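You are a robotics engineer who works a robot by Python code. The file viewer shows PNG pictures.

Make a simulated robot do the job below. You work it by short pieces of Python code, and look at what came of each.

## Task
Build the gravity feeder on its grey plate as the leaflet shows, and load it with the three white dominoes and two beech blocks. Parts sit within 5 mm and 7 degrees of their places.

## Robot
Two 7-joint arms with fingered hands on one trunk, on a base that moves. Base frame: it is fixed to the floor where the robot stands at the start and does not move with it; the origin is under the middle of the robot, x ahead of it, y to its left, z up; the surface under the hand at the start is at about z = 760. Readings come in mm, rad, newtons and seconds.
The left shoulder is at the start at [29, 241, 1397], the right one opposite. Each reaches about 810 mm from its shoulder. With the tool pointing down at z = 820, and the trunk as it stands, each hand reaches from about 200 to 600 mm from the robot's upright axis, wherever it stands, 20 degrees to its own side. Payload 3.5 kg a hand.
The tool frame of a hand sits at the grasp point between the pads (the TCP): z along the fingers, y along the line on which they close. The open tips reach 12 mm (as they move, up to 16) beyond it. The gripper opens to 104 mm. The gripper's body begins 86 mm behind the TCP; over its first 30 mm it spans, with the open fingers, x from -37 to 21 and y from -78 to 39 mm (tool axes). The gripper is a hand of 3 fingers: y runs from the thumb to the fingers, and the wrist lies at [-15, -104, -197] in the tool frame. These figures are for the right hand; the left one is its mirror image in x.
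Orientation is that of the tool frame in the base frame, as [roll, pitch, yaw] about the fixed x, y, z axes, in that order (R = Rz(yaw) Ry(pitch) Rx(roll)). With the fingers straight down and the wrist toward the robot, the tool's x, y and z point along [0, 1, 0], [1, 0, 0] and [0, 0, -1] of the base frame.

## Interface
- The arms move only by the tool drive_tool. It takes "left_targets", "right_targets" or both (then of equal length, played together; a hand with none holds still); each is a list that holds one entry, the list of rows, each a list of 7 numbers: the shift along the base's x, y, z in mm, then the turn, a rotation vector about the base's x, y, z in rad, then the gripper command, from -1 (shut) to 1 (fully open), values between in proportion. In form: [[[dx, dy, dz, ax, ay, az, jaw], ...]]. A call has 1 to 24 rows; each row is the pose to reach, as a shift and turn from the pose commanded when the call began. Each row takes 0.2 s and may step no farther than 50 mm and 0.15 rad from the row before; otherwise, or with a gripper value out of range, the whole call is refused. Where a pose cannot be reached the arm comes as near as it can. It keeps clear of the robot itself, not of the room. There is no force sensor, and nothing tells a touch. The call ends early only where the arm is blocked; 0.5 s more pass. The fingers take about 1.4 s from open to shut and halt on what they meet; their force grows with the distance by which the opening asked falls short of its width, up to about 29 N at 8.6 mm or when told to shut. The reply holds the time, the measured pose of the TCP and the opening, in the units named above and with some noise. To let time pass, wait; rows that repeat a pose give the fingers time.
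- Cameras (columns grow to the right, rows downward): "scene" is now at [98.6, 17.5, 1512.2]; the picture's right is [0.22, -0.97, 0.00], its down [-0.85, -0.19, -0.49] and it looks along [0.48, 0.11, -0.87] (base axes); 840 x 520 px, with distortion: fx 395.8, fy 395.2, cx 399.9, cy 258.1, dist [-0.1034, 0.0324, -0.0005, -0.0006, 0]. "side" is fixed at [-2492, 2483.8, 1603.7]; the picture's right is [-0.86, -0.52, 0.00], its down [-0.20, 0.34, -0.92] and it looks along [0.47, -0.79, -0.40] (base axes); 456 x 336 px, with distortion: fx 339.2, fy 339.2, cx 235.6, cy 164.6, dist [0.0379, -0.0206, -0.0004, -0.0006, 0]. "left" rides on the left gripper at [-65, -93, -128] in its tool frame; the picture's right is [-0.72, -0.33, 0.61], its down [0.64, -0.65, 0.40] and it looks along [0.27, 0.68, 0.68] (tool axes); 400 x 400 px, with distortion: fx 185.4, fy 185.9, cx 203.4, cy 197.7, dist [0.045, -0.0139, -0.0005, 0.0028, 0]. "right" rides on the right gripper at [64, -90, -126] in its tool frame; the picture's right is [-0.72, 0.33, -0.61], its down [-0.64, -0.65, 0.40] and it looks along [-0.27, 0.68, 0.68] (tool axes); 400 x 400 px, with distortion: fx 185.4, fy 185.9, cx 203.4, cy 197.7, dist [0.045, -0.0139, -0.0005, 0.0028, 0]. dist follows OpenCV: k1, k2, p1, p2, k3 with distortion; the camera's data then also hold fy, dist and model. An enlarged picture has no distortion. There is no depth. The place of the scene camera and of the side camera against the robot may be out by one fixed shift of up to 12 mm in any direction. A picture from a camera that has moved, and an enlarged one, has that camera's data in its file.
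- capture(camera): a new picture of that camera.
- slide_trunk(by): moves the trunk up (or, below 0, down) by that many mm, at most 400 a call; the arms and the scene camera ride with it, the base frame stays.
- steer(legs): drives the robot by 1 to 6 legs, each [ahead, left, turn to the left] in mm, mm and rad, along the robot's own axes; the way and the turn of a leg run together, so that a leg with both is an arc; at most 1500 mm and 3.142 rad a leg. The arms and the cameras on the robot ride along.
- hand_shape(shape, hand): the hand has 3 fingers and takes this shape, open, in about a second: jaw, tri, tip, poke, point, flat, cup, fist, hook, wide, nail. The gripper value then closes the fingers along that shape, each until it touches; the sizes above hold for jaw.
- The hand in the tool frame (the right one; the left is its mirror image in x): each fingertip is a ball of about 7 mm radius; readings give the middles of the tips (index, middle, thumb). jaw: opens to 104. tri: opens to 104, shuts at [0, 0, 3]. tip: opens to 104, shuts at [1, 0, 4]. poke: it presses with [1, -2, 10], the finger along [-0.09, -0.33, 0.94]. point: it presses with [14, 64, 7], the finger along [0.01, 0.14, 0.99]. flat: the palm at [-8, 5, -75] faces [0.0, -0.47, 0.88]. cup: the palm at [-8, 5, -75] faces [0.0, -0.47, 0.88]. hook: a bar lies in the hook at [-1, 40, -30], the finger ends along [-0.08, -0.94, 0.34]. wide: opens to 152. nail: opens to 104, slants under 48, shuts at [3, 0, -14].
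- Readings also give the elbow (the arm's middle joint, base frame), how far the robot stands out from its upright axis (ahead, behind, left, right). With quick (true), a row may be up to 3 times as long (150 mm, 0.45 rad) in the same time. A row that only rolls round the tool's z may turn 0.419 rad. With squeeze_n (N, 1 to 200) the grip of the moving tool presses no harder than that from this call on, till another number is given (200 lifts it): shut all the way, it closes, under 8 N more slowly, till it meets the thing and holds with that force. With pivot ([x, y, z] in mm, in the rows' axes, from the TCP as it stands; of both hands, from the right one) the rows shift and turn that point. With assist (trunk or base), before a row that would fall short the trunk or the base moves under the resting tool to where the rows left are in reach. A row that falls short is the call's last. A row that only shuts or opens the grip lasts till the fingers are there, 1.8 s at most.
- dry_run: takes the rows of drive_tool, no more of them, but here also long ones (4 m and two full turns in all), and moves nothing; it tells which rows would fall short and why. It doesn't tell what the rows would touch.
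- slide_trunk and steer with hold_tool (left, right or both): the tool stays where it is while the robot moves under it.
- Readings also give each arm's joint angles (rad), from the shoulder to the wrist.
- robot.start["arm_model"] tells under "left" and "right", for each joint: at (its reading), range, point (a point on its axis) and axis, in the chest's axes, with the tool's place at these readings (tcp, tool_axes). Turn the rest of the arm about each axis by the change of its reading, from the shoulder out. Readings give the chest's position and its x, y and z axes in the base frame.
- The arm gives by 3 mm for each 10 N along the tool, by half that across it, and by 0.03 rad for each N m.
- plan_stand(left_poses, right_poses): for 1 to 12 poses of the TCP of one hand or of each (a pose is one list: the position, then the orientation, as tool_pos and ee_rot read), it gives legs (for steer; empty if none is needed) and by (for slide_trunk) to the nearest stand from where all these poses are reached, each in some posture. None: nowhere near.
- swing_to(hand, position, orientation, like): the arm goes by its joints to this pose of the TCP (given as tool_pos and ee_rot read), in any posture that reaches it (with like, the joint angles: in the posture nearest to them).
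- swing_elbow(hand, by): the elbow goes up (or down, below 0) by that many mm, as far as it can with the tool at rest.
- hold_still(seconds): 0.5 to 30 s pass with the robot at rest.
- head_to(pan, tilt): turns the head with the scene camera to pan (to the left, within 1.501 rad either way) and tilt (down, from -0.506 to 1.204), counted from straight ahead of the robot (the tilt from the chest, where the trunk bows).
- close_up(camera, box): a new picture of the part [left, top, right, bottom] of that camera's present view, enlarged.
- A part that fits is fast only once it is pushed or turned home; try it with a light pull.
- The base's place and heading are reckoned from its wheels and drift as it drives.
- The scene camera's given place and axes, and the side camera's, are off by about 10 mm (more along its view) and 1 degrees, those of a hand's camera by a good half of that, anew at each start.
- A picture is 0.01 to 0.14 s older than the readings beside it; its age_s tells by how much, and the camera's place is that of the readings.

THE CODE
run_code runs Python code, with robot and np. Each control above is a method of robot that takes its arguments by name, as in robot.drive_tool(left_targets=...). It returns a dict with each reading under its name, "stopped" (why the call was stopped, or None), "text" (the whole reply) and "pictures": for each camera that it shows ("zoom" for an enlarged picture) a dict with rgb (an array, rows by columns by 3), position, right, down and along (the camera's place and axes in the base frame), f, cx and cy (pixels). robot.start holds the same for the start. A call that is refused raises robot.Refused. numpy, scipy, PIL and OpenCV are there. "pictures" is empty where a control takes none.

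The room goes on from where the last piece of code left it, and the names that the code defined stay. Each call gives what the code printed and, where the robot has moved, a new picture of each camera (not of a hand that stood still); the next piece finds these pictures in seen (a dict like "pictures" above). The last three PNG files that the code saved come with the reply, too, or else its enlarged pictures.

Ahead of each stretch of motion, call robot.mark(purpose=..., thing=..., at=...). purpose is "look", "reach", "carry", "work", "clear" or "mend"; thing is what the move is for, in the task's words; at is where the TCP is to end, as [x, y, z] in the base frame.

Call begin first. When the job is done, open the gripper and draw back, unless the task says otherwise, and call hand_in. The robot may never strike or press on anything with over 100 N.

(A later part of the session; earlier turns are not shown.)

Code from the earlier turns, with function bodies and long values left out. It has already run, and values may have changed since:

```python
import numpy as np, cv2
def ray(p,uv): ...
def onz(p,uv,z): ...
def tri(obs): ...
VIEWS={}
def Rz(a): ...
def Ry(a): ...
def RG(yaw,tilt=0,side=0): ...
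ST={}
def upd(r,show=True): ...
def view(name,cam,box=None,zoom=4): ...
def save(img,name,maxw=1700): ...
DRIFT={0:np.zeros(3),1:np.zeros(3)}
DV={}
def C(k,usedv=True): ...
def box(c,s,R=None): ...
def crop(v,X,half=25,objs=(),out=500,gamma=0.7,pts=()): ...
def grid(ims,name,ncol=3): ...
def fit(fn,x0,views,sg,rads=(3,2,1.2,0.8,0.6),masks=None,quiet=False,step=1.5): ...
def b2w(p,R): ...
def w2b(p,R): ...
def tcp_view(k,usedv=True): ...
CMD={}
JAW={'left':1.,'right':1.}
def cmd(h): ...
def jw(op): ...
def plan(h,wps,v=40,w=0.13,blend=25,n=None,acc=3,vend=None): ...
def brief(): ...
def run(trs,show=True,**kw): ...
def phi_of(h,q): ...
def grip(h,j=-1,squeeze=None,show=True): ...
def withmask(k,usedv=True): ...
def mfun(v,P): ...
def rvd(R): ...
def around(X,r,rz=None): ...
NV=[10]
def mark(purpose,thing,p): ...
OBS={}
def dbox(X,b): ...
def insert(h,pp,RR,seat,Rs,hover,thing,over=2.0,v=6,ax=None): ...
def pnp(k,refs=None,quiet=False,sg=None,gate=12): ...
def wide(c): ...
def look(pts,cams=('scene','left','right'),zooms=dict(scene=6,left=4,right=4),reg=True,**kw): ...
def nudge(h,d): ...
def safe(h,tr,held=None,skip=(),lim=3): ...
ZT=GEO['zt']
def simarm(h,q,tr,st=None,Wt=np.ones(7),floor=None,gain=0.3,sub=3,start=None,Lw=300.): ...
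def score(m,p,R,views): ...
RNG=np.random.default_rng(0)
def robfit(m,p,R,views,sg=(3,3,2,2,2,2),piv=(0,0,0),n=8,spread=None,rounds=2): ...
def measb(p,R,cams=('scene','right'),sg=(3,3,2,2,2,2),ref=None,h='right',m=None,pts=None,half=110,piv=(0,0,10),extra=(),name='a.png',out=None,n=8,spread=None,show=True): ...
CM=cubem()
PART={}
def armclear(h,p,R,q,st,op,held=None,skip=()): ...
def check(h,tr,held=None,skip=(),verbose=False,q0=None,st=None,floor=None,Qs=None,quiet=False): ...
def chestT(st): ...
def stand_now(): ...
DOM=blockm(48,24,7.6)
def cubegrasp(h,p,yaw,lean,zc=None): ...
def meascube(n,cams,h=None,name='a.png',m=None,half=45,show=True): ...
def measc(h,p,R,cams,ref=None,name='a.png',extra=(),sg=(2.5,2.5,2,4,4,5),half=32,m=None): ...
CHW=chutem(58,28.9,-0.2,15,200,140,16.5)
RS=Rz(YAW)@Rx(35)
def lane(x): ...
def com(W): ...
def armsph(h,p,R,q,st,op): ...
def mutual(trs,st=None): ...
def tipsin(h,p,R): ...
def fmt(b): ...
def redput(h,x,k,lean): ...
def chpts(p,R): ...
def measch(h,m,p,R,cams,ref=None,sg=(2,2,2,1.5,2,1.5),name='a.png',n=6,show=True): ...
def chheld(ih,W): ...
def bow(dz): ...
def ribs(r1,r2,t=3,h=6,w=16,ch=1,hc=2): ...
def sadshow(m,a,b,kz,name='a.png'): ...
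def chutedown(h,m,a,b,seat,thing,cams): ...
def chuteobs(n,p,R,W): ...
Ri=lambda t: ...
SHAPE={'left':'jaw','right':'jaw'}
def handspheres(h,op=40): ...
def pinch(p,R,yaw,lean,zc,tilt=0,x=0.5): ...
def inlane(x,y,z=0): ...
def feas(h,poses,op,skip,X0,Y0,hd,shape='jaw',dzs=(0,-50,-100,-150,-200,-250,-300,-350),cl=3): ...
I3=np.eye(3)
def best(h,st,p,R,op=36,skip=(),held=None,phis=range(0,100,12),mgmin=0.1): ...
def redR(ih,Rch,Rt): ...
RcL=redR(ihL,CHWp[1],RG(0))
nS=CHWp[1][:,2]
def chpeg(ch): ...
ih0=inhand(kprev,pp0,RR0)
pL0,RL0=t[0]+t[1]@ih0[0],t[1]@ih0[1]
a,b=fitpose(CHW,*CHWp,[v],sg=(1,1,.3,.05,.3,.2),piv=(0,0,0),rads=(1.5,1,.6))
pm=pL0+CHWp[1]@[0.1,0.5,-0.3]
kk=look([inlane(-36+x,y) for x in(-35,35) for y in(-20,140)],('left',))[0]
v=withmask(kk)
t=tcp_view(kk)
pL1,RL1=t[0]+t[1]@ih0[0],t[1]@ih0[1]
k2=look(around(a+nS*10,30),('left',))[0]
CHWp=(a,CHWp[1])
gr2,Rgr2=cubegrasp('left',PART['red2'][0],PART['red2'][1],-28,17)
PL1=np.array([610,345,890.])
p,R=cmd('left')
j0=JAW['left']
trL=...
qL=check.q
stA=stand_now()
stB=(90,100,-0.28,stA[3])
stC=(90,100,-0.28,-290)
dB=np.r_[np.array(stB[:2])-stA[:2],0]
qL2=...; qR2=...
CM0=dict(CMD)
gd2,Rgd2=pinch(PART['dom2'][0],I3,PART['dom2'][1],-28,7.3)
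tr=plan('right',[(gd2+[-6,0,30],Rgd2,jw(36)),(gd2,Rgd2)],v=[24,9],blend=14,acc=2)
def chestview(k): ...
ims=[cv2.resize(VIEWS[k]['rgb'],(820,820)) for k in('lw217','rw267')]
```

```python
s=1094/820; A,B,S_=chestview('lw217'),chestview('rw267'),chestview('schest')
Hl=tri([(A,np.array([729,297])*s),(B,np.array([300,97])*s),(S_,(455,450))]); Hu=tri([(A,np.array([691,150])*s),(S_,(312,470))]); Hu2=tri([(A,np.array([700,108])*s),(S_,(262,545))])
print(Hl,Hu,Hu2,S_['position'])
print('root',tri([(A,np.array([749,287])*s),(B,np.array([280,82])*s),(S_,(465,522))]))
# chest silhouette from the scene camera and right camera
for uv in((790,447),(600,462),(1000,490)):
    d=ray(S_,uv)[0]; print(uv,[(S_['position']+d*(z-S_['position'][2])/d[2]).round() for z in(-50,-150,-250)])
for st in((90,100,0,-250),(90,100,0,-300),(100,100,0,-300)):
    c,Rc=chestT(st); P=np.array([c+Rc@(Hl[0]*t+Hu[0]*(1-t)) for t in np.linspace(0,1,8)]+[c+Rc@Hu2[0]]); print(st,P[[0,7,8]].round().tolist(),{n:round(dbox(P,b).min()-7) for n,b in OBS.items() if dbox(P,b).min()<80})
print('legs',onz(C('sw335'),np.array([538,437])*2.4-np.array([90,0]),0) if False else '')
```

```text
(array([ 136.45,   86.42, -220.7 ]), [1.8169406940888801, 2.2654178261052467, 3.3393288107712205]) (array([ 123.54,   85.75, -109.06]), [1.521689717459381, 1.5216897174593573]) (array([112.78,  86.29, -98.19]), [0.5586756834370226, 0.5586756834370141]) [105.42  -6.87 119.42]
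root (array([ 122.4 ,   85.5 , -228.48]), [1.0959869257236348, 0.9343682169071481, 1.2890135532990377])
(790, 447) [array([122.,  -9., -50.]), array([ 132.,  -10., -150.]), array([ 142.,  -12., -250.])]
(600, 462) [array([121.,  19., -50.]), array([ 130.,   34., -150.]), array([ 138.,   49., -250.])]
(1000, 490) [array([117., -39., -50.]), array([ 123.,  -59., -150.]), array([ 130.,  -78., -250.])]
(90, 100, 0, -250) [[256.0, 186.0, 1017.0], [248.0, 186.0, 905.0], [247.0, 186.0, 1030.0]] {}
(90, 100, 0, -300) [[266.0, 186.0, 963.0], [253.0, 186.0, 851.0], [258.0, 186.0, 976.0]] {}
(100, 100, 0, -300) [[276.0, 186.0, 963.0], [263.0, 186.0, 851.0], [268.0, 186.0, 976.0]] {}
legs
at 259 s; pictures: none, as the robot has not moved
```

```python
mark('clear','red cube',PL1); grip('left',jw(33),show=False); p,R=cmd('left')
trL=plan('left',[(p+nS*30,R),((415,90,980),RG(-5,0,-5)),((480,255,1070),RG(0,0,-18)),((570,345,1005),RG(8,0,-26)),(PL1,Rgr2)],v=[10,32,36,36,30],blend=[12,60,60,50]); safe('left',trL); run({'left':trL})
kb=wide('scene')
SHAPE['right']='tip'; q=np.array(ST['right_joint angles'])
for d,s_ in((np.zeros(3),stand_now()),(dB,stB)): print({k:round(float(v),1) for k,v in armclear('right',cmd('right')[0]+d,cmd('right')[1],q,s_,104).items() if v<45})
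SHAPE['right']='jaw'
ks=look(around(inlane(0,10),70,40),('scene',)); save(VIEWS[ks[0]]['rgb'],'a.png')
```

```text
24 rows, end phi 62 q [ 0.75  0.63 -0.87  1.28  0.83 -0.66  0.83] {'mg': (0.15, 3), 'chest': (33.89, 0), 'NR': (22.69, 0), 'lobeam': (15.1, 0), 'capNR': (22.17, 0), 'N_f': (19.78, 0), 'N_w-1': (15.7, 0), 'N_w1': (31.68, 15), 'N_p': (22.97, 0), 'W_f': (5.08, 0), 'W_w-1': (13.77, 0), 'W_w1': (3.92, 0), 'W_p': (10.52, 0), 'redW': (4.81, 0)}
left cmd [610. 345. 890.] err [-1.64  0.7  -0.6 ] [ 0.04 -0.02 -0.17] w 32.4 tips [[-6.5, 22.7, 4.1], [11.5, 22.3, 4.1], [0.7, -23.9, 3.3]] q [ 0.78  0.65 -0.93  1.28  0.84 -0.64  0.86] elb [ 233.  532. 1112.]
right cmd [ 602. -270.  860.] err [ 0.65  0.54 -0.2 ] [ 0.09 -0.1   0.05] w 41.1 tips [[5.4, 27.1, 4.0], [-11.6, 26.2, 3.6], [0.2, -27.9, 3.7]] q [ 0.49  0.3   0.    1.22  0.24 -0.87 -0.68] elb [ 198. -201. 1045.]
t 265.8 chest [  31.66  129.12 1296.3 ] stopped None
pnp sw352 1800 [ 0.25  0.11 -0.13 -0.01  0.    0.  ] sd [0.19 0.17 0.14] med 0.15
{'mg': 0.7, 'leaf': 23.8}
{'mg': 0.7, 'leaf': 34.0}
at 266 s; pictures: scene, left, side, a.png
```

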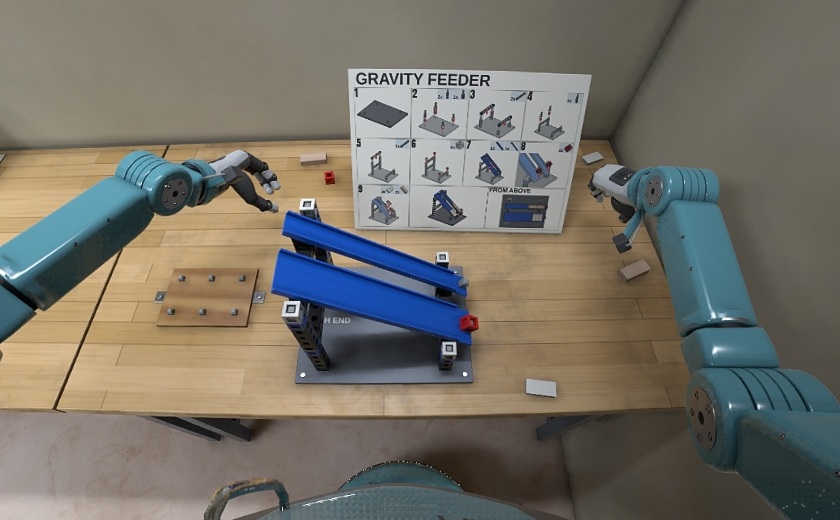

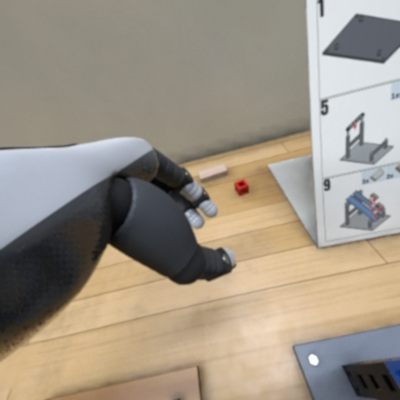

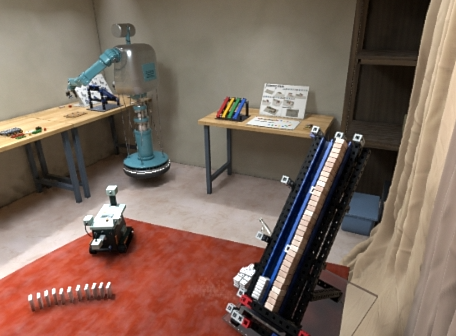

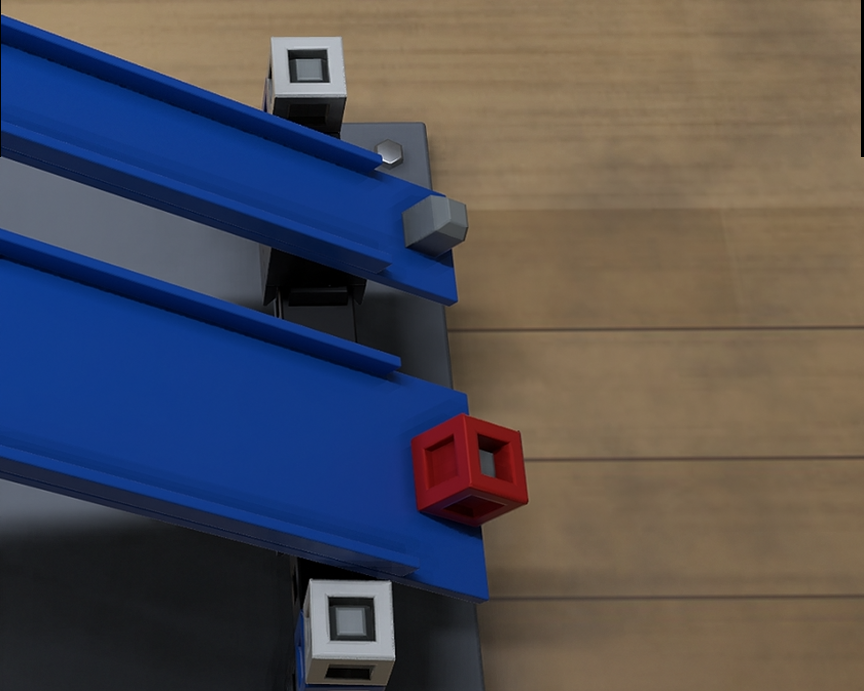

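```python
RED1=robfit(CM,CHWp[0],RS,[withmask(ks[0])],sg=(.7,.7,.7,1,1,3),n=4); print(RS.T@(RED1[0]-lane(-36)),rvd(RS.T@RED1[1]))
pose0=np.array(ST['robot x, y, heading']); cA=b2w(np.array(ST['chest position']),np.array(ST['chest axes']).T); cmds={h:cmd(h) for h in('left','right')}
mark('reach','red cube',PL1+dB)
r=upd(robot.steer(legs=[[80,-29,0]]),False); print(r['text'][:600]); STAND=2; DRIFT[2]=np.zeros(3)
def regstand():
    NV[0]+=1; k='sw'+str(NV[0]); view(k,'scene',[40,0,800,440],2.5)
    for it in range(2):
        pnp(k,sg=[8,8,.3,.0005,.0005,.02],gate=25 if it==0 else 12)
        v1=C(k); v0=C(k,False); dy=DV[k][5]; DV.pop(k)
        DRIFT[STAND][2]+=dy; v0=C(k,False); DRIFT[STAND][:2]+=(v1['position']-v0['position'])[:2]-[0.1,0.07]
    print('drift',DRIFT[STAND]*[1,1,57.3]); pnp(k); return k
k=regstand(); cB=b2w(np.array(ST['chest position']),np.array(ST['chest axes']).T); print(stand_now())
for h in cmds: D=cB[1]@cA[1].T; CMD[h]=w2b(cB[0]+D@(cmds[h][0]-cA[0]),D@cmds[h][1])
brief()
```

```text
scores [169, 169, 168, 168, 167, 166, 158, 157]
[-1.   -0.2  -0.55] [-0.38 -0.49  0.21]
time_s: 267.2
left_tool_pos: [644.6, 400.1, 889.6]
left_ee_rot: [3.14, 0.485, 1.873]
left_gripper_width: 32.4
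left_shape: jaw
left_fingertips: [[-6.5, 22.7, 4.1], [11.5, 22.3, 4.1], [0.7, -23.9, 3.3]]
left_joint angles: [0.78, 0.651, -0.934, 1.285, 0.834, -0.639, 0.867]
left_elbow: [244.5, 539.2, 1115.7]
right_tool_pos: [716.1, -210.8, 860.0]
right_ee_rot: [3.139, 0.488, 2.111]
right_gripper_width: 41.1
right_shape: jaw
right_fingertips: [[5.4, 27.1, 4.0], [-11.6, 26.2, 3.6], [0.2, -27.9, 3.7]]
right_joint angles: [0.494, 0.298, 0.003, 1.215, 0.241, -0.866, -0.681]
right_elbow: [304.2, -193.8,
pnp sw354 1800 [-0.14  0.46 -0.08 -0.    0.01  0.01] sd [0.18 0.14 0.11] med 0.15
pnp sw354 1800 [ 0.1   0.08 -0.09 -0.01  0.01  0.  ] sd [0.18 0.15 0.11] med 0.16
drift [-0.25  0.43  0.01]
pnp sw354 1800 [ 0.13  0.05 -0.08 -0.    0.01  0.  ] sd [0.23 0.15 0.13] med 0.16
(92.0, 100.0, -0.28, -100.5)
left cmd [692.25 315.74 889.88] err [-2.32 -0.3  -0.28] [ 0.22 -0.08 -0.01] w 32.4 tips [[-6.5, 22.7, 4.1], [11.5, 22.3, 4.1], [0.7, -23.9, 3.3]] q [ 0.78  0.65 -0.93  1.28  0.83 -0.64  0.87] elb [ 311.  504. 1116.]
right cmd [ 684.19 -299.25  859.84] err [-0.84 -0.35  0.16] [ 0.08 -0.14  0.07] w 41.1 tips [[5.4, 27.1, 4.0], [-11.6, 26.2, 3.6], [0.2, -27.9, 3.7]] q [ 0.49  0.3   0.    1.22  0.24 -0.87 -0.68] elb [ 277. -230. 1044.]
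t 267.2 chest [ 114.13   99.85 1296.5 ] stopped None
at 267 s; pictures: scene, right, left, side, 4141_zoom.png, 4142_zoom.png, 4143_zoom.png
```

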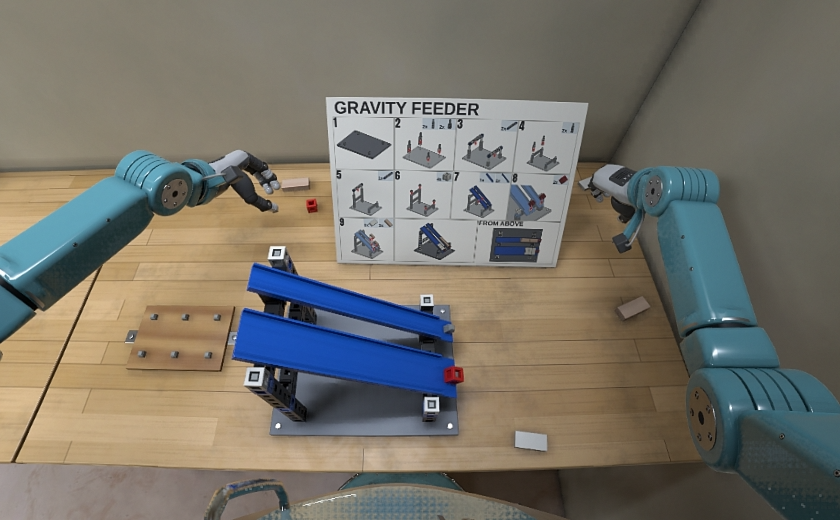

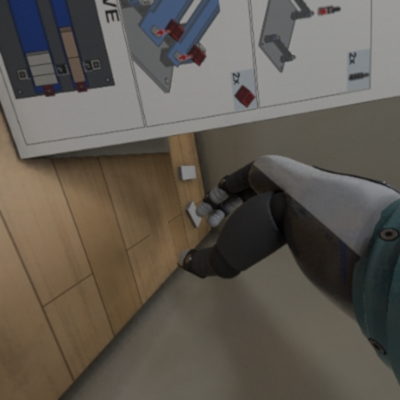

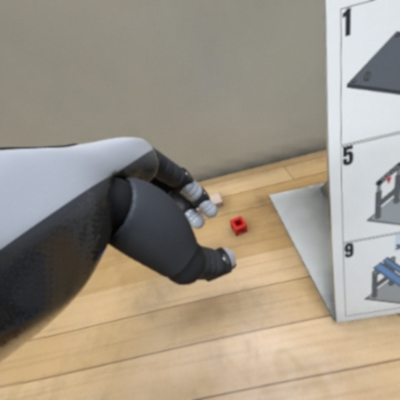

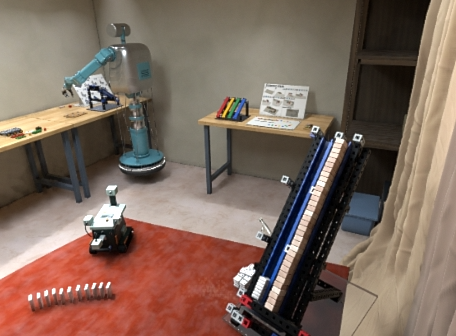

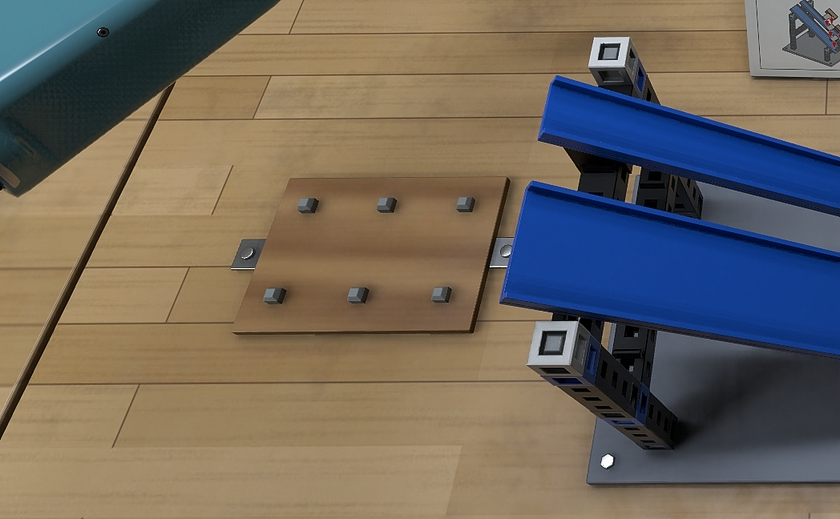

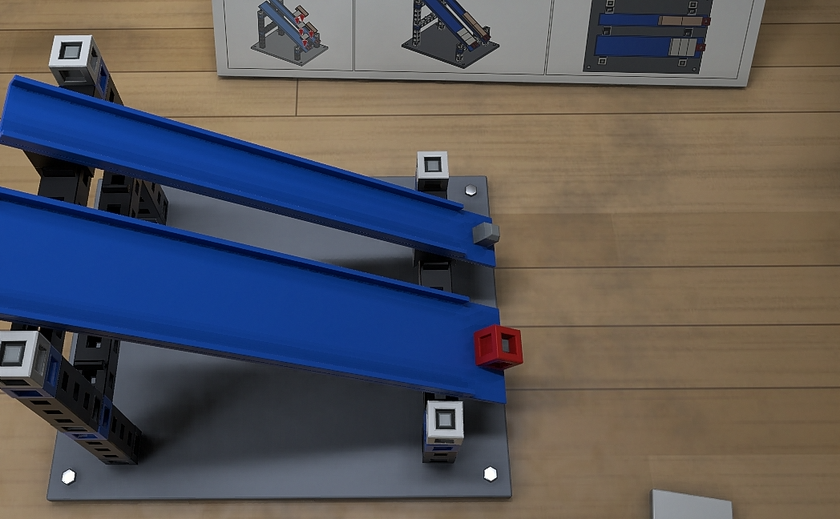

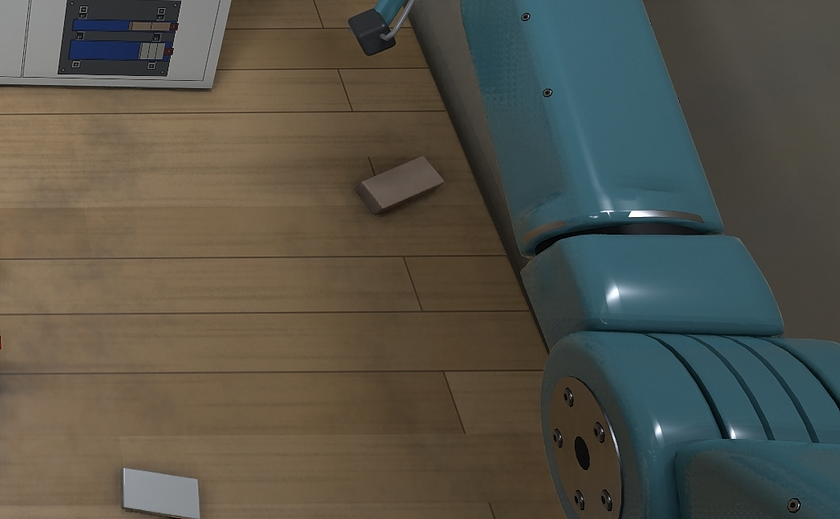

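```python
nudge('left',[-1.2,0,0]); nudge('right',[-1.2,0,0])
mark('reach','domino',gd2)
r=upd(robot.hand_shape(shape='tip',hand='right'),False); SHAPE['right']='tip'; JAW['right']=1.0
r=upd(robot.slide_trunk(by=-195,hold_tool='both'),False); brief(); print(stand_now(),[phi_of(h,ST[h+'_joint angles']) for h in('left','right')])
c,Rc=b2w(np.array(ST['chest position']),np.array(ST['chest axes']).T); print(c,rvd(Rc))
kr=wide('right'); kl=wide('left'); save(VIEWS[kr]['rgb'],'a.png')
for k in (kr,kl): h=VIEWS[k]['cam']; t=tcp_view(k); print(h,t[0]-cmd(h)[0],rvd(t[1]@cmd(h)[1].T))
```

```text
left cmd [691.05 315.74 889.88] err [-1.47  0.05  0.62] [ 0.18 -0.19  0.04] w 32.4 tips [[-6.5, 22.7, 4.1], [11.5, 22.3, 4.1], [0.7, -23.9, 3.3]] q [ 1.06  0.91 -0.74  1.9   0.93 -1.15  1.11] elb [357. 564. 979.]
right cmd [ 682.99 -299.25  859.84] err [-0.7  -0.82  1.96] [ 0.12 -0.23  0.06] w 91.4 tips [[0.3, 58.0, 1.9], [-9.1, -3.6, -47.5], [-0.2, -58.8, 2.3]] q [ 0.69  0.43  0.09  1.87  0.33 -1.56 -0.58] elb [ 333. -270.  866.]
t 271.8 chest [ 170.87   98.94 1102.5 ] stopped None
(92.3, 99.3, -0.28, -294.5) [np.float64(61.596335999088375), np.float64(15.245759281675207)]
[ 170.87   98.94 1102.5 ] [ 0.03 13.02 -0.28]
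pnp rw355 724 [ 1.24  0.25  0.11 -0.05  0.08 -0.08] sd [0.05 0.07 0.07] med 0.27
pnp lw356 878 [0.12 1.1  0.5  0.06 0.04 0.14] sd [0.1  0.1  0.04] med 0.28
right [ 0.92 -0.39 -0.17] [ 0.03 -0.24  0.07]
left [-2.13  0.46 -1.05] [ 0.25 -0.12 -0.05]
at 280 s; pictures: scene, right, side, a.png
```

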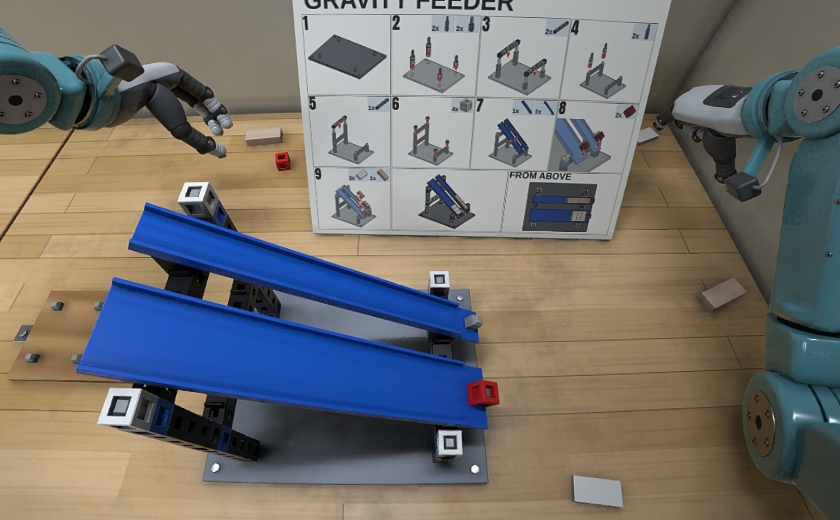

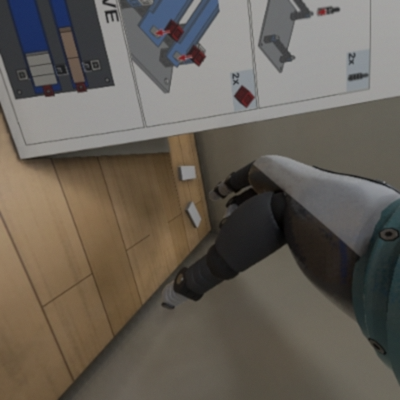

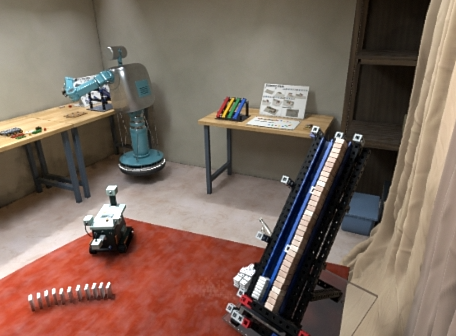

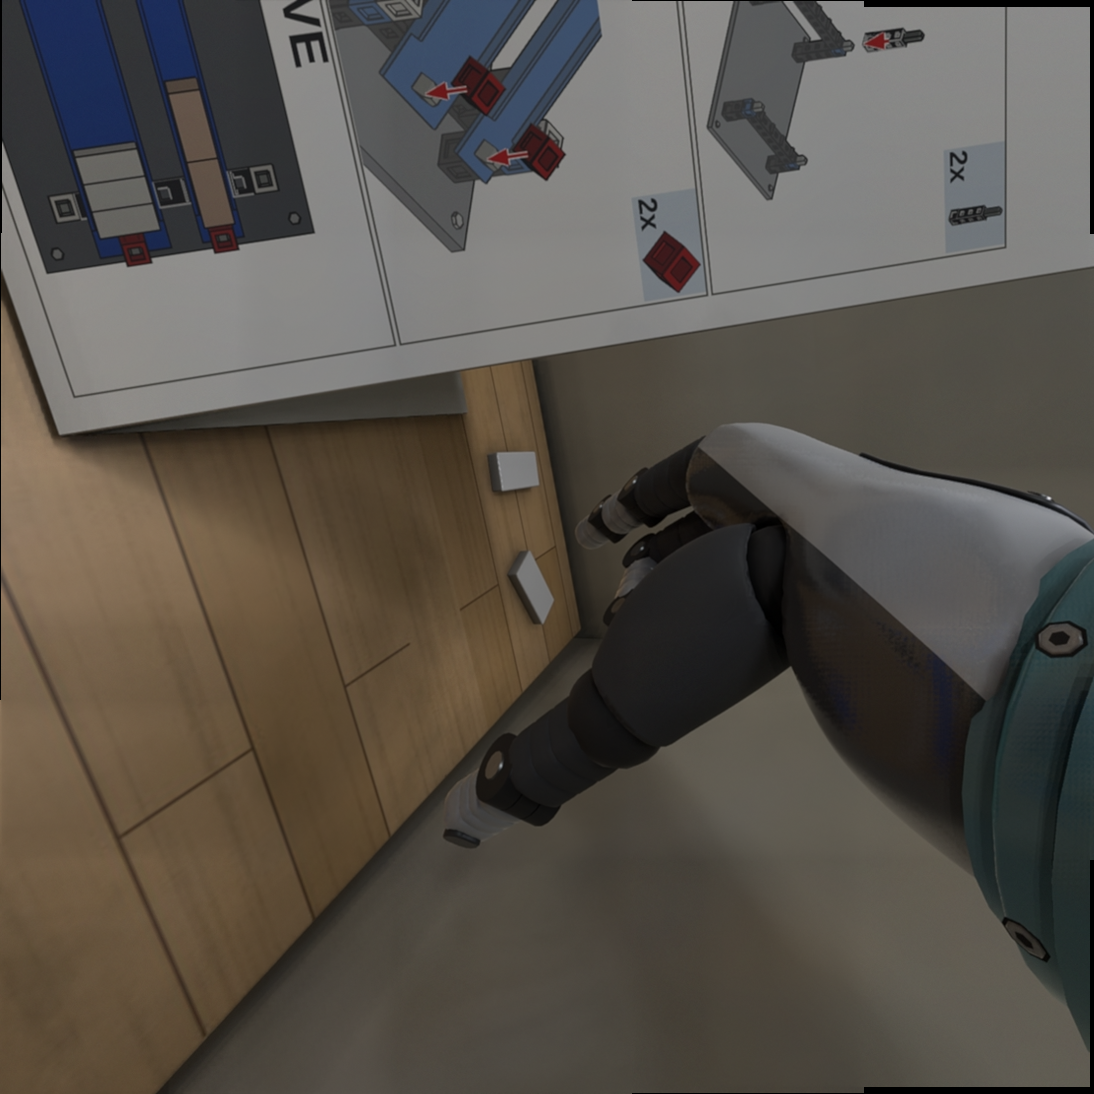

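```python
p2,y2=meascube('red2',('scene','left'),name='b.png'); eL=meascube.err
gr2,Rgr2=cubegrasp('left',p2,y2,-28,17); gr2=gr2+Rgr2@[-0.5,1.2,0]-eL*[0.8,1,0.8]
trL=plan('left',[(gr2+[-6,6,36],Rgr2,jw(33)),(gr2,Rgr2)],v=[24,9],blend=14,acc=2); safe('left',trL,skip=('red2',))
gd2,Rgd2=pinch(PART['dom2'][0],I3,PART['dom2'][1],-28,7.0,x=0.2); gd2=gd2-[1.2,-0.2,-0.5]
trR=plan('right',[(gd2+[-40,8,45],Rgd2,jw(38)),(gd2+[-2,0,20],Rgd2)],v=[22,14],blend=20,acc=2,n=len(trL)); safe('right',trR,skip=('dom2',))
mark('reach','red cube',gr2); run({'left':trL,'right':trR})
p2,y2=meascube('red2',('scene','left'),name='b.png'); o=tipsin('left',p2,Rz(y2))
pd,yd=meascube('dom2',('scene','right'),m=DOM,half=55); o=tipsin('right',pd,Rz(yd))
```

```text
pnp sw357 1752 [ 0.03 -0.02 -0.14  0.01  0.    0.  ] sd [0.12 0.08 0.11] med 0.19
red2 [765.41 276.33 759.78] 9.93 d [ 0.   -0.01  0.  ] -0.15
left tcp-cmd [-2.12  0.45 -1.05] [ 0.24 -0.12 -0.06]
10 rows, end phi 58 q [ 1.06  0.6  -0.87  1.4   0.79 -0.89  0.95] {'mg': (0.65, 0), 'table': (2.38, 9), 'be2': (12.44, 9)}
10 rows, end phi 11 q [ 1.11  0.34 -0.04  0.88  0.3  -1.   -0.78] {'reach': (31.96, 9), 'mg': (0.48, 0), 'leaf': (28.15, 8), 'back': (25.62, 9), 'table': (19.68, 9)}
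left cmd [768.43 275.32 777.85] err [-2.62 -0.44 -0.85] [ 0.24 -0.14  0.19] w 32.6 tips [[-6.5, 22.7, 4.1], [11.5, 22.3, 4.1], [0.7, -23.9, 3.3]] q [ 1.05  0.59 -0.85  1.41  0.77 -0.9   0.95] elb [397. 490. 932.]
right cmd [ 825.74 -334.77  790.46] err [-1.95 -0.23 -0.36] [ 0.09 -0.1   0.06] w 38.0 tips [[0.4, 25.5, 4.3], [-9.1, -3.6, -47.5], [0.2, -27.5, 2.9]] q [ 1.11  0.35 -0.05  0.89  0.31 -1.   -0.78] elb [ 425. -243.  937.]
t 290.6 chest [ 171.07   98.92 1102.4 ] stopped None
pnp sw360 1726 [ 0.01 -0.05 -0.16  0.01 -0.    0.01] sd [0.14 0.09 0.12] med 0.19
pnp lw362 40 [0.19 1.25 0.01 0.03 0.   0.05] sd [0.69 0.43 0.73] med 0.23
red2 [765.36 276.37 759.78] 10.43 d [-0.05  0.04  0.  ] 0.5
left tcp-cmd [-2.05  0.2  -1.22] [ 0.28 -0.27  0.09]
tips in part [[23.5, -8.8, 16.4], [23.3, 7.1, 8.0], [-23.0, -1.8, 13.5]]
pnp rw365 64 [ 0.37 -0.36 -0.97  0.01 -0.02 -0.01] sd [0.31 0.3  0.35] med 0.45
dom2 [ 829.41 -336.16  759.78] 24.07 d [-0.11  0.15  0.  ] 0.4
right tcp-cmd [ 0.63 -0.4  -0.55] [ 0.06 -0.17  0.11]
tips in part [[23.1, 0.4, 26.2], [-6.0, 16.4, 76.3], [-29.9, 1.1, 27.4]]
at 291 s; pictures: scene, right, left, side, b.png, a.png
```

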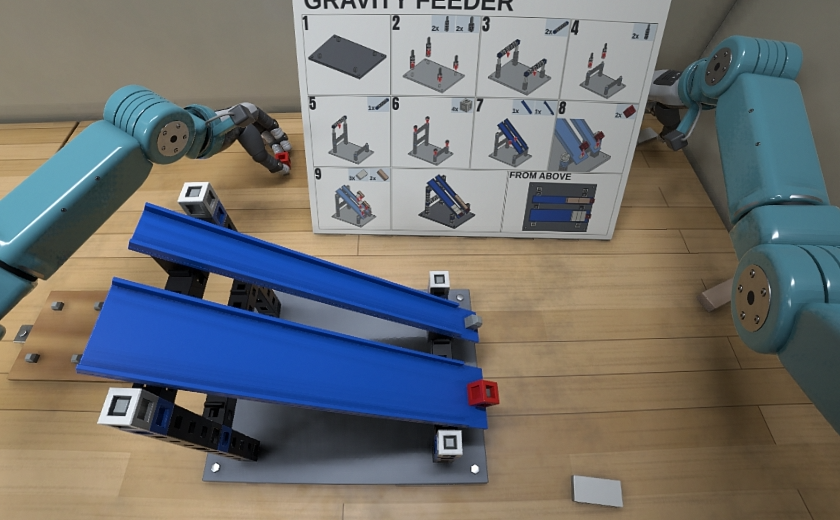

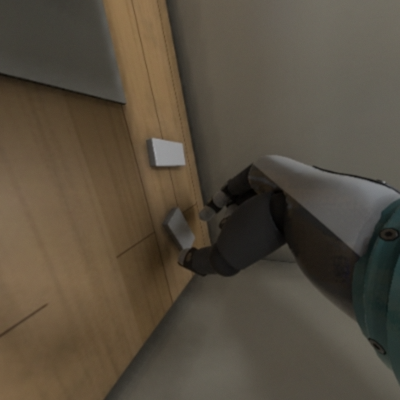

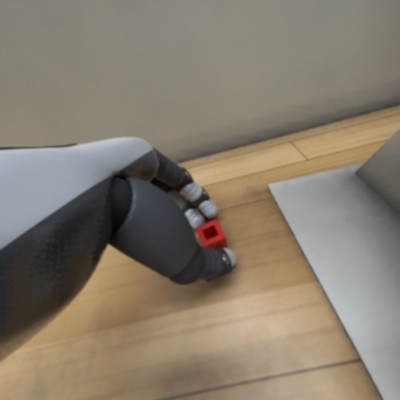

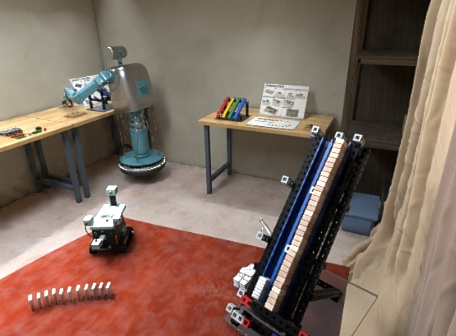

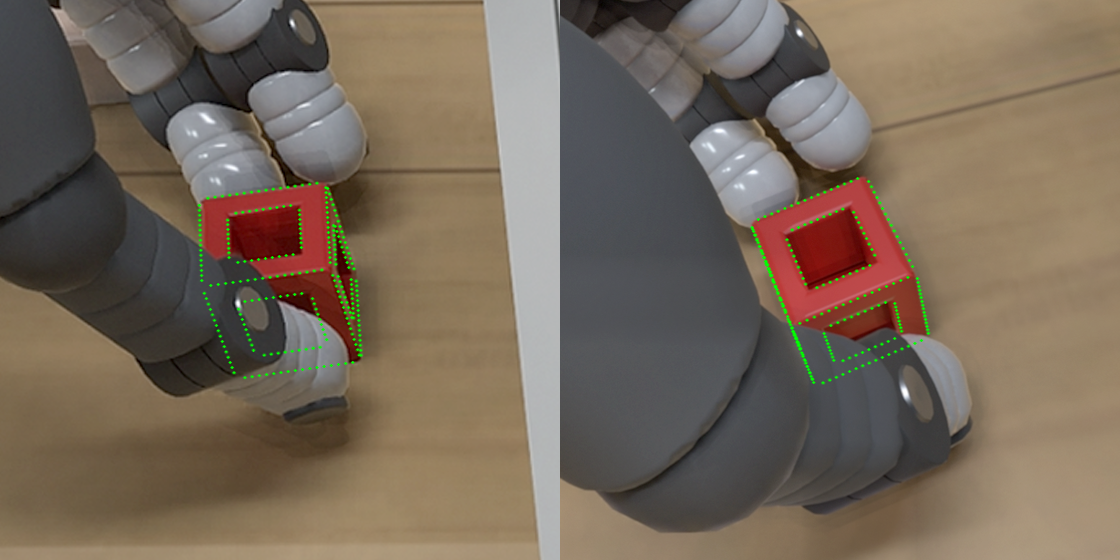

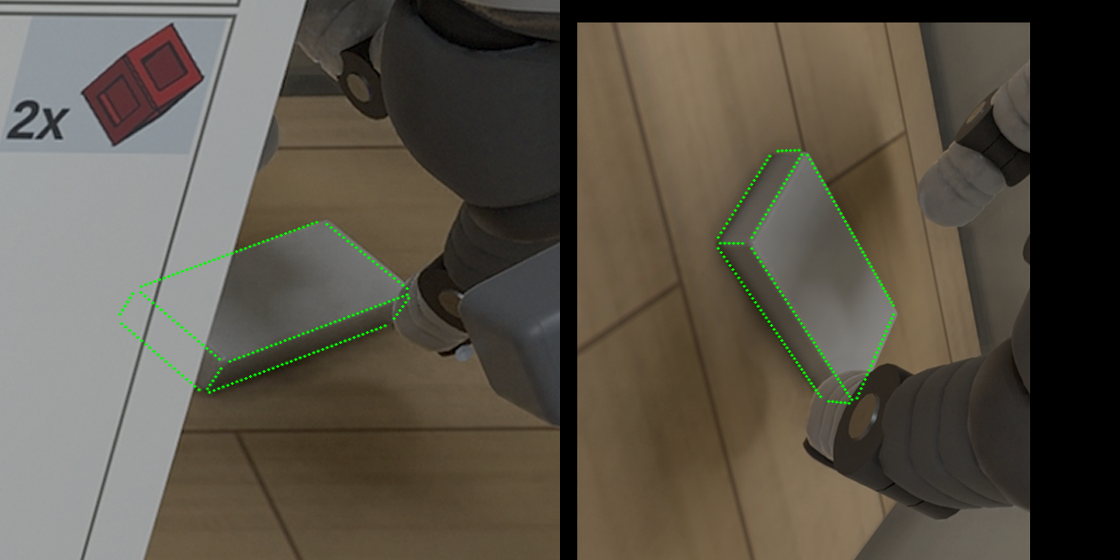

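```python
def settle_tips(h,pd,Rd,o,zc=6.5,xm=0.5,ym=0,tiltd=1.5):
    p,R=cmd(h); mid=(o[0]+o[2])/2; D=Rd@Ry(-tiltd)@Rd.T; piv=R@[0,0,3.5]
    return p+Rd@(np.array([xm,ym,zc])-mid)+piv-D@piv,D@R
gd,Rgd=settle_tips('right',pd,Rz(yd),o); print(gd-cmd('right')[0])
trR=plan('right',[(gd+[0,0,8],Rgd),(gd,Rgd)],v=[5,3],blend=4,acc=1,n=7)
p,R=cmd('left'); pl=p+Rz(y2)@[0.5,0.9,0]
mark('reach','domino',gd); run({'right':trR,'left':[(pl,R,-1)]*len(trR)},squeeze_n=5)
pL,RL=measc('left',p2,Rz(y2),('scene','left'),sg=(2,2,.5,1.5,1.5,5),name='b.png'); ihL=measb.ih
pd,yd=meascube('dom2',('scene','right'),m=DOM,half=45); o=tipsin('right',pd,Rz(yd))
```

```text
[  3.76   0.88 -20.31]
left cmd [768.76 276.3  777.85] err [-1.76 -0.76  0.05] [ 0.18 -0.15  0.19] w 15.7 tips [[-7.2, 13.4, 4.2], [10.8, 16.1, 3.6], [0.0, -16.2, 3.0]] q [ 1.05  0.59 -0.85  1.4   0.78 -0.9   0.94] elb [397. 490. 932.]
right cmd [ 829.5  -333.89  770.15] err [-0.34 -0.19  2.35] [-0.18 -0.13 -0.1 ] w 38.2 tips [[0.4, 25.5, 4.3], [-9.1, -3.6, -47.5], [0.2, -27.5, 2.9]] q [ 1.1   0.34 -0.05  0.83  0.32 -0.91 -0.79] elb [ 427. -241.  938.]
t 292.5 chest [ 170.69   99.07 1102.5 ] stopped None
pnp sw367 1724 [ 0.05 -0.05 -0.11  0.01 -0.    0.01] sd [0.14 0.09 0.12] med 0.2
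pnp lw369 43 [ 0.15  0.15 -0.13  0.01  0.    0.  ] sd [0.65 0.44 0.72] med 0.31
scores [182, 182, 180, 180, 180, 180, 180, 178, 176, 173]
part-ref [ 0.75  0.26 -0.74] [-0.24  0.42 -3.71]
tcp-cmd [-2.56  0.69 -1.07] inhand [ 8.01 -0.23 15.84] [27.71  1.47 -2.98]
pnp failed rw372
dom2 [ 829.6  -336.5   759.78] 23.68 d [ 0.19 -0.34  0.  ] -0.4
right tcp-cmd [ 1.75 -1.07  1.83] [-0.21 -0.16 -0.02]
tips in part [[27.7, -0.9, 8.9], [-2.7, 15.2, 58.2], [-25.3, -0.4, 8.8]]
at 292 s; pictures: scene, right, left, side, b.png, a.png
```

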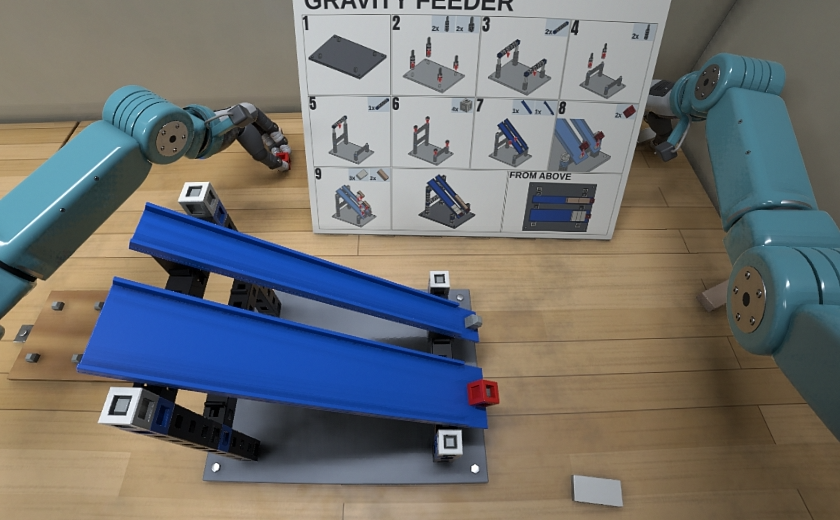

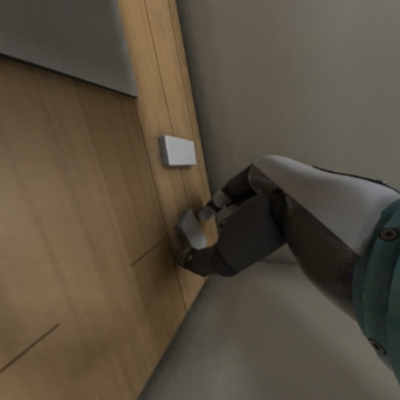

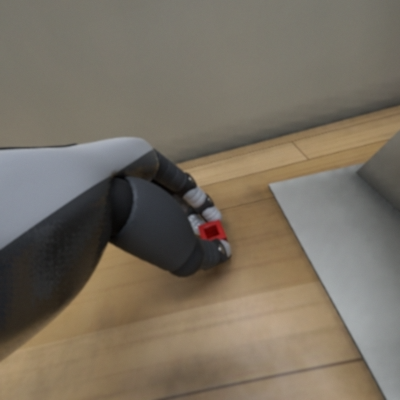

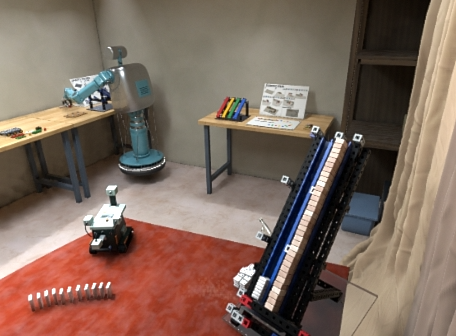

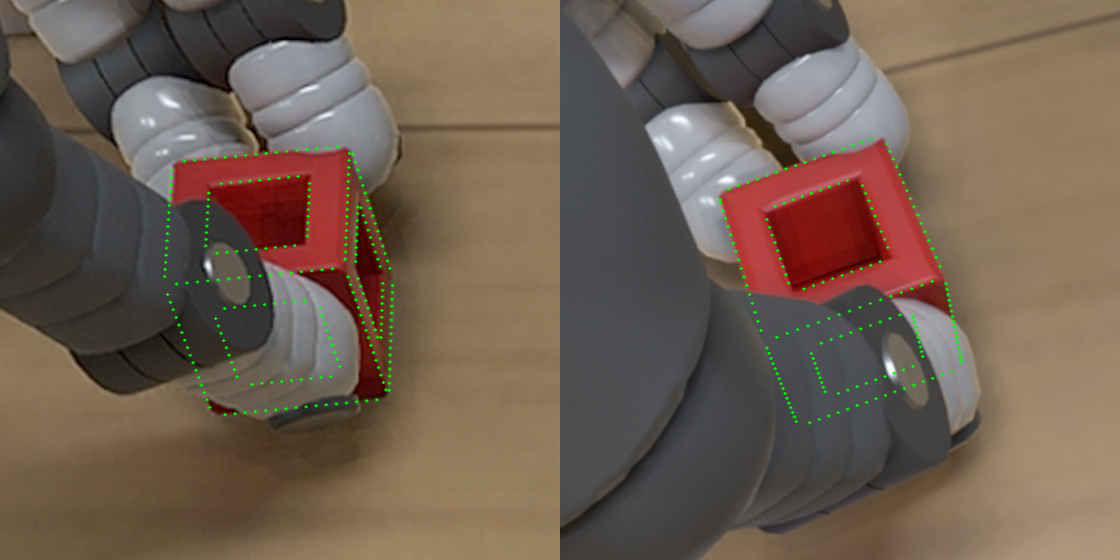

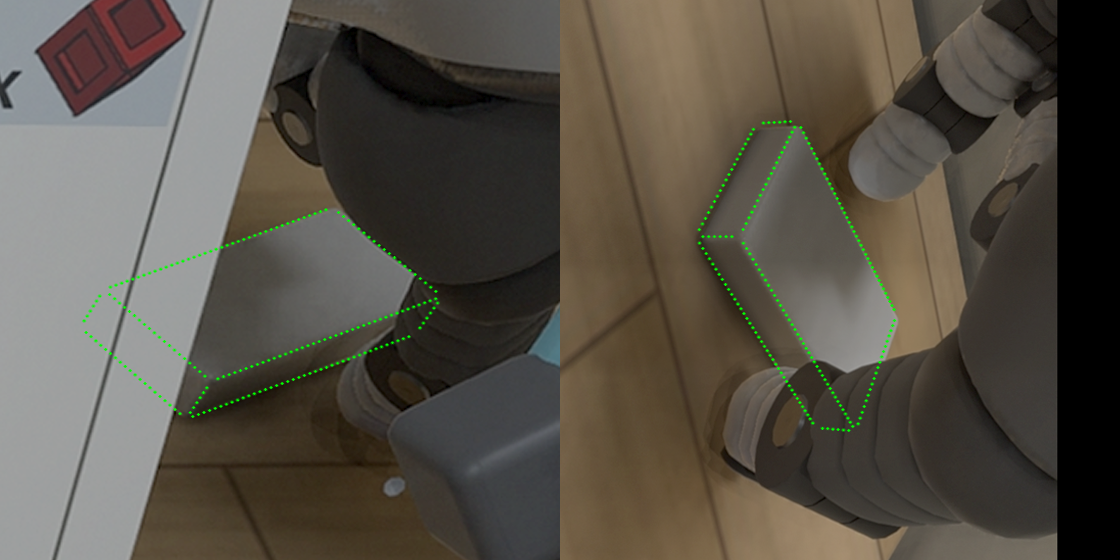

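```python
PART['dom2']=(np.array([829.5,-336.3,ZT]),23.7)
def regparts(h,objs,name='a.png',half=90):
    pts=[q for m,p,R in objs for q in around(p,35,10)]; k=look(pts,(h,),reg=False)[0]; v=withmask(k,False)
    best_=None
    for i in range(6):
        x0=RNG.normal(size=3)*(0.8 if i else 0)
        x=fit(lambda x:[(m,p+x,R) for m,p,R in objs],x0,[v],[2,2,2],rads=(2,1.2,.8,.6),masks=mfun,quiet=True,step=1); s=sum(score(m,p+x,R,[v]) for m,p,R in objs)
        if best_ is None or s>best_[0]: best_=(s,x)
    DV[k]=np.r_[-best_[1],0,0,0]; print('reg',round(best_[0]),DV[k][:3],'tcp-cmd',tcp_view(k)[0]-cmd(h)[0])
    grid([crop(C(k),objs[0][1],half,objs,900,gamma=0.55)],name,1); return k
k=regparts('right',[(DOM,PART[n][0],Rz(PART[n][1])) for n in('dom2','dom3')]); o=tipsin('right',PART['dom2'][0],Rz(23.7))
```

```text
reg 205 [-0.11  1.15 -0.35] tcp-cmd [1.64 0.09 1.48]
tips in part [[28.1, -0.1, 8.6], [-2.3, 16.1, 57.9], [-24.9, 0.5, 8.5]]
at 292 s; pictures: a.png
```

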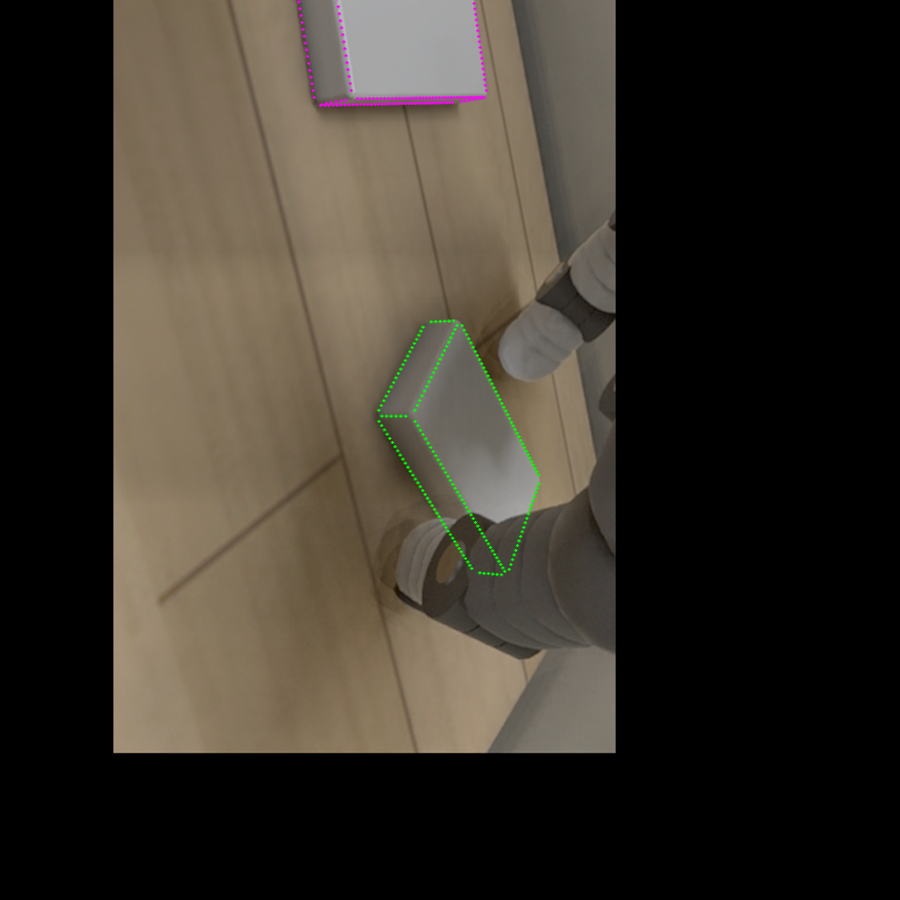

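```python
p,R=cmd('right'); pr=p+[0,0,1.5]+Rz(23.7)@[-0.8,0,0]
run({'right':[(pr,R,JAW['right'])]+[(pr,R,-1)]*7},squeeze_n=6)
k=regparts('right',[(DOM,PART[n][0],Rz(PART[n][1])) for n in('dom3','dom2')],half=130)
v=withmask(k); pd,Rd=robfit(DOM,PART['dom2'][0],Rz(23.7),[v],sg=(2,2,.4,1.5,1.5,4),piv=(0,0,4)); print(pd-PART['dom2'][0],rvd(Rd@Rz(-23.7))); o=tipsin('right',pd,Rd)
grid([crop(v,pd,40,[(DOM,pd,Rd)],800,gamma=0.55),crop(v,pd,40,[],800,gamma=0.55)],'a.png',2)
```

```text
left cmd [768.76 276.3  777.85] err [-1.75 -0.66 -0.05] [ 0.18 -0.15  0.19] w 14.6 tips [[-6.1, 14.1, 4.2], [10.8, 16.1, 3.6], [-0.1, -17.5, 3.1]] q [ 1.05  0.59 -0.85  1.4   0.78 -0.9   0.94] elb [397. 490. 932.]
right cmd [ 828.77 -334.21  771.65] err [ 0.21 -0.45  1.05] [ 0.02 -0.15  0.07] w 21.1 tips [[0.5, 15.9, 4.1], [-8.6, -3.3, -52.7], [-0.4, -19.6, 2.7]] q [ 1.1   0.34 -0.05  0.84  0.32 -0.91 -0.79] elb [ 422. -242.  938.]
t 294.8 chest [ 170.87   98.94 1102.4 ] stopped None
reg 172 [ 1.03  2.45 -1.64] tcp-cmd [ 2.77 -0.59 -0.97]
scores [73, 73, 72, 72, 72, 72, 70, 69, 69, 69]
[-0.87  1.61 -0.34] [ 1.13 -0.36  1.05]
tips in part [[18.7, -3.0, 7.6], [-0.9, 16.9, 61.5], [-16.8, -2.5, 8.8]]
at 295 s; pictures: scene, right, side, a.png
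```

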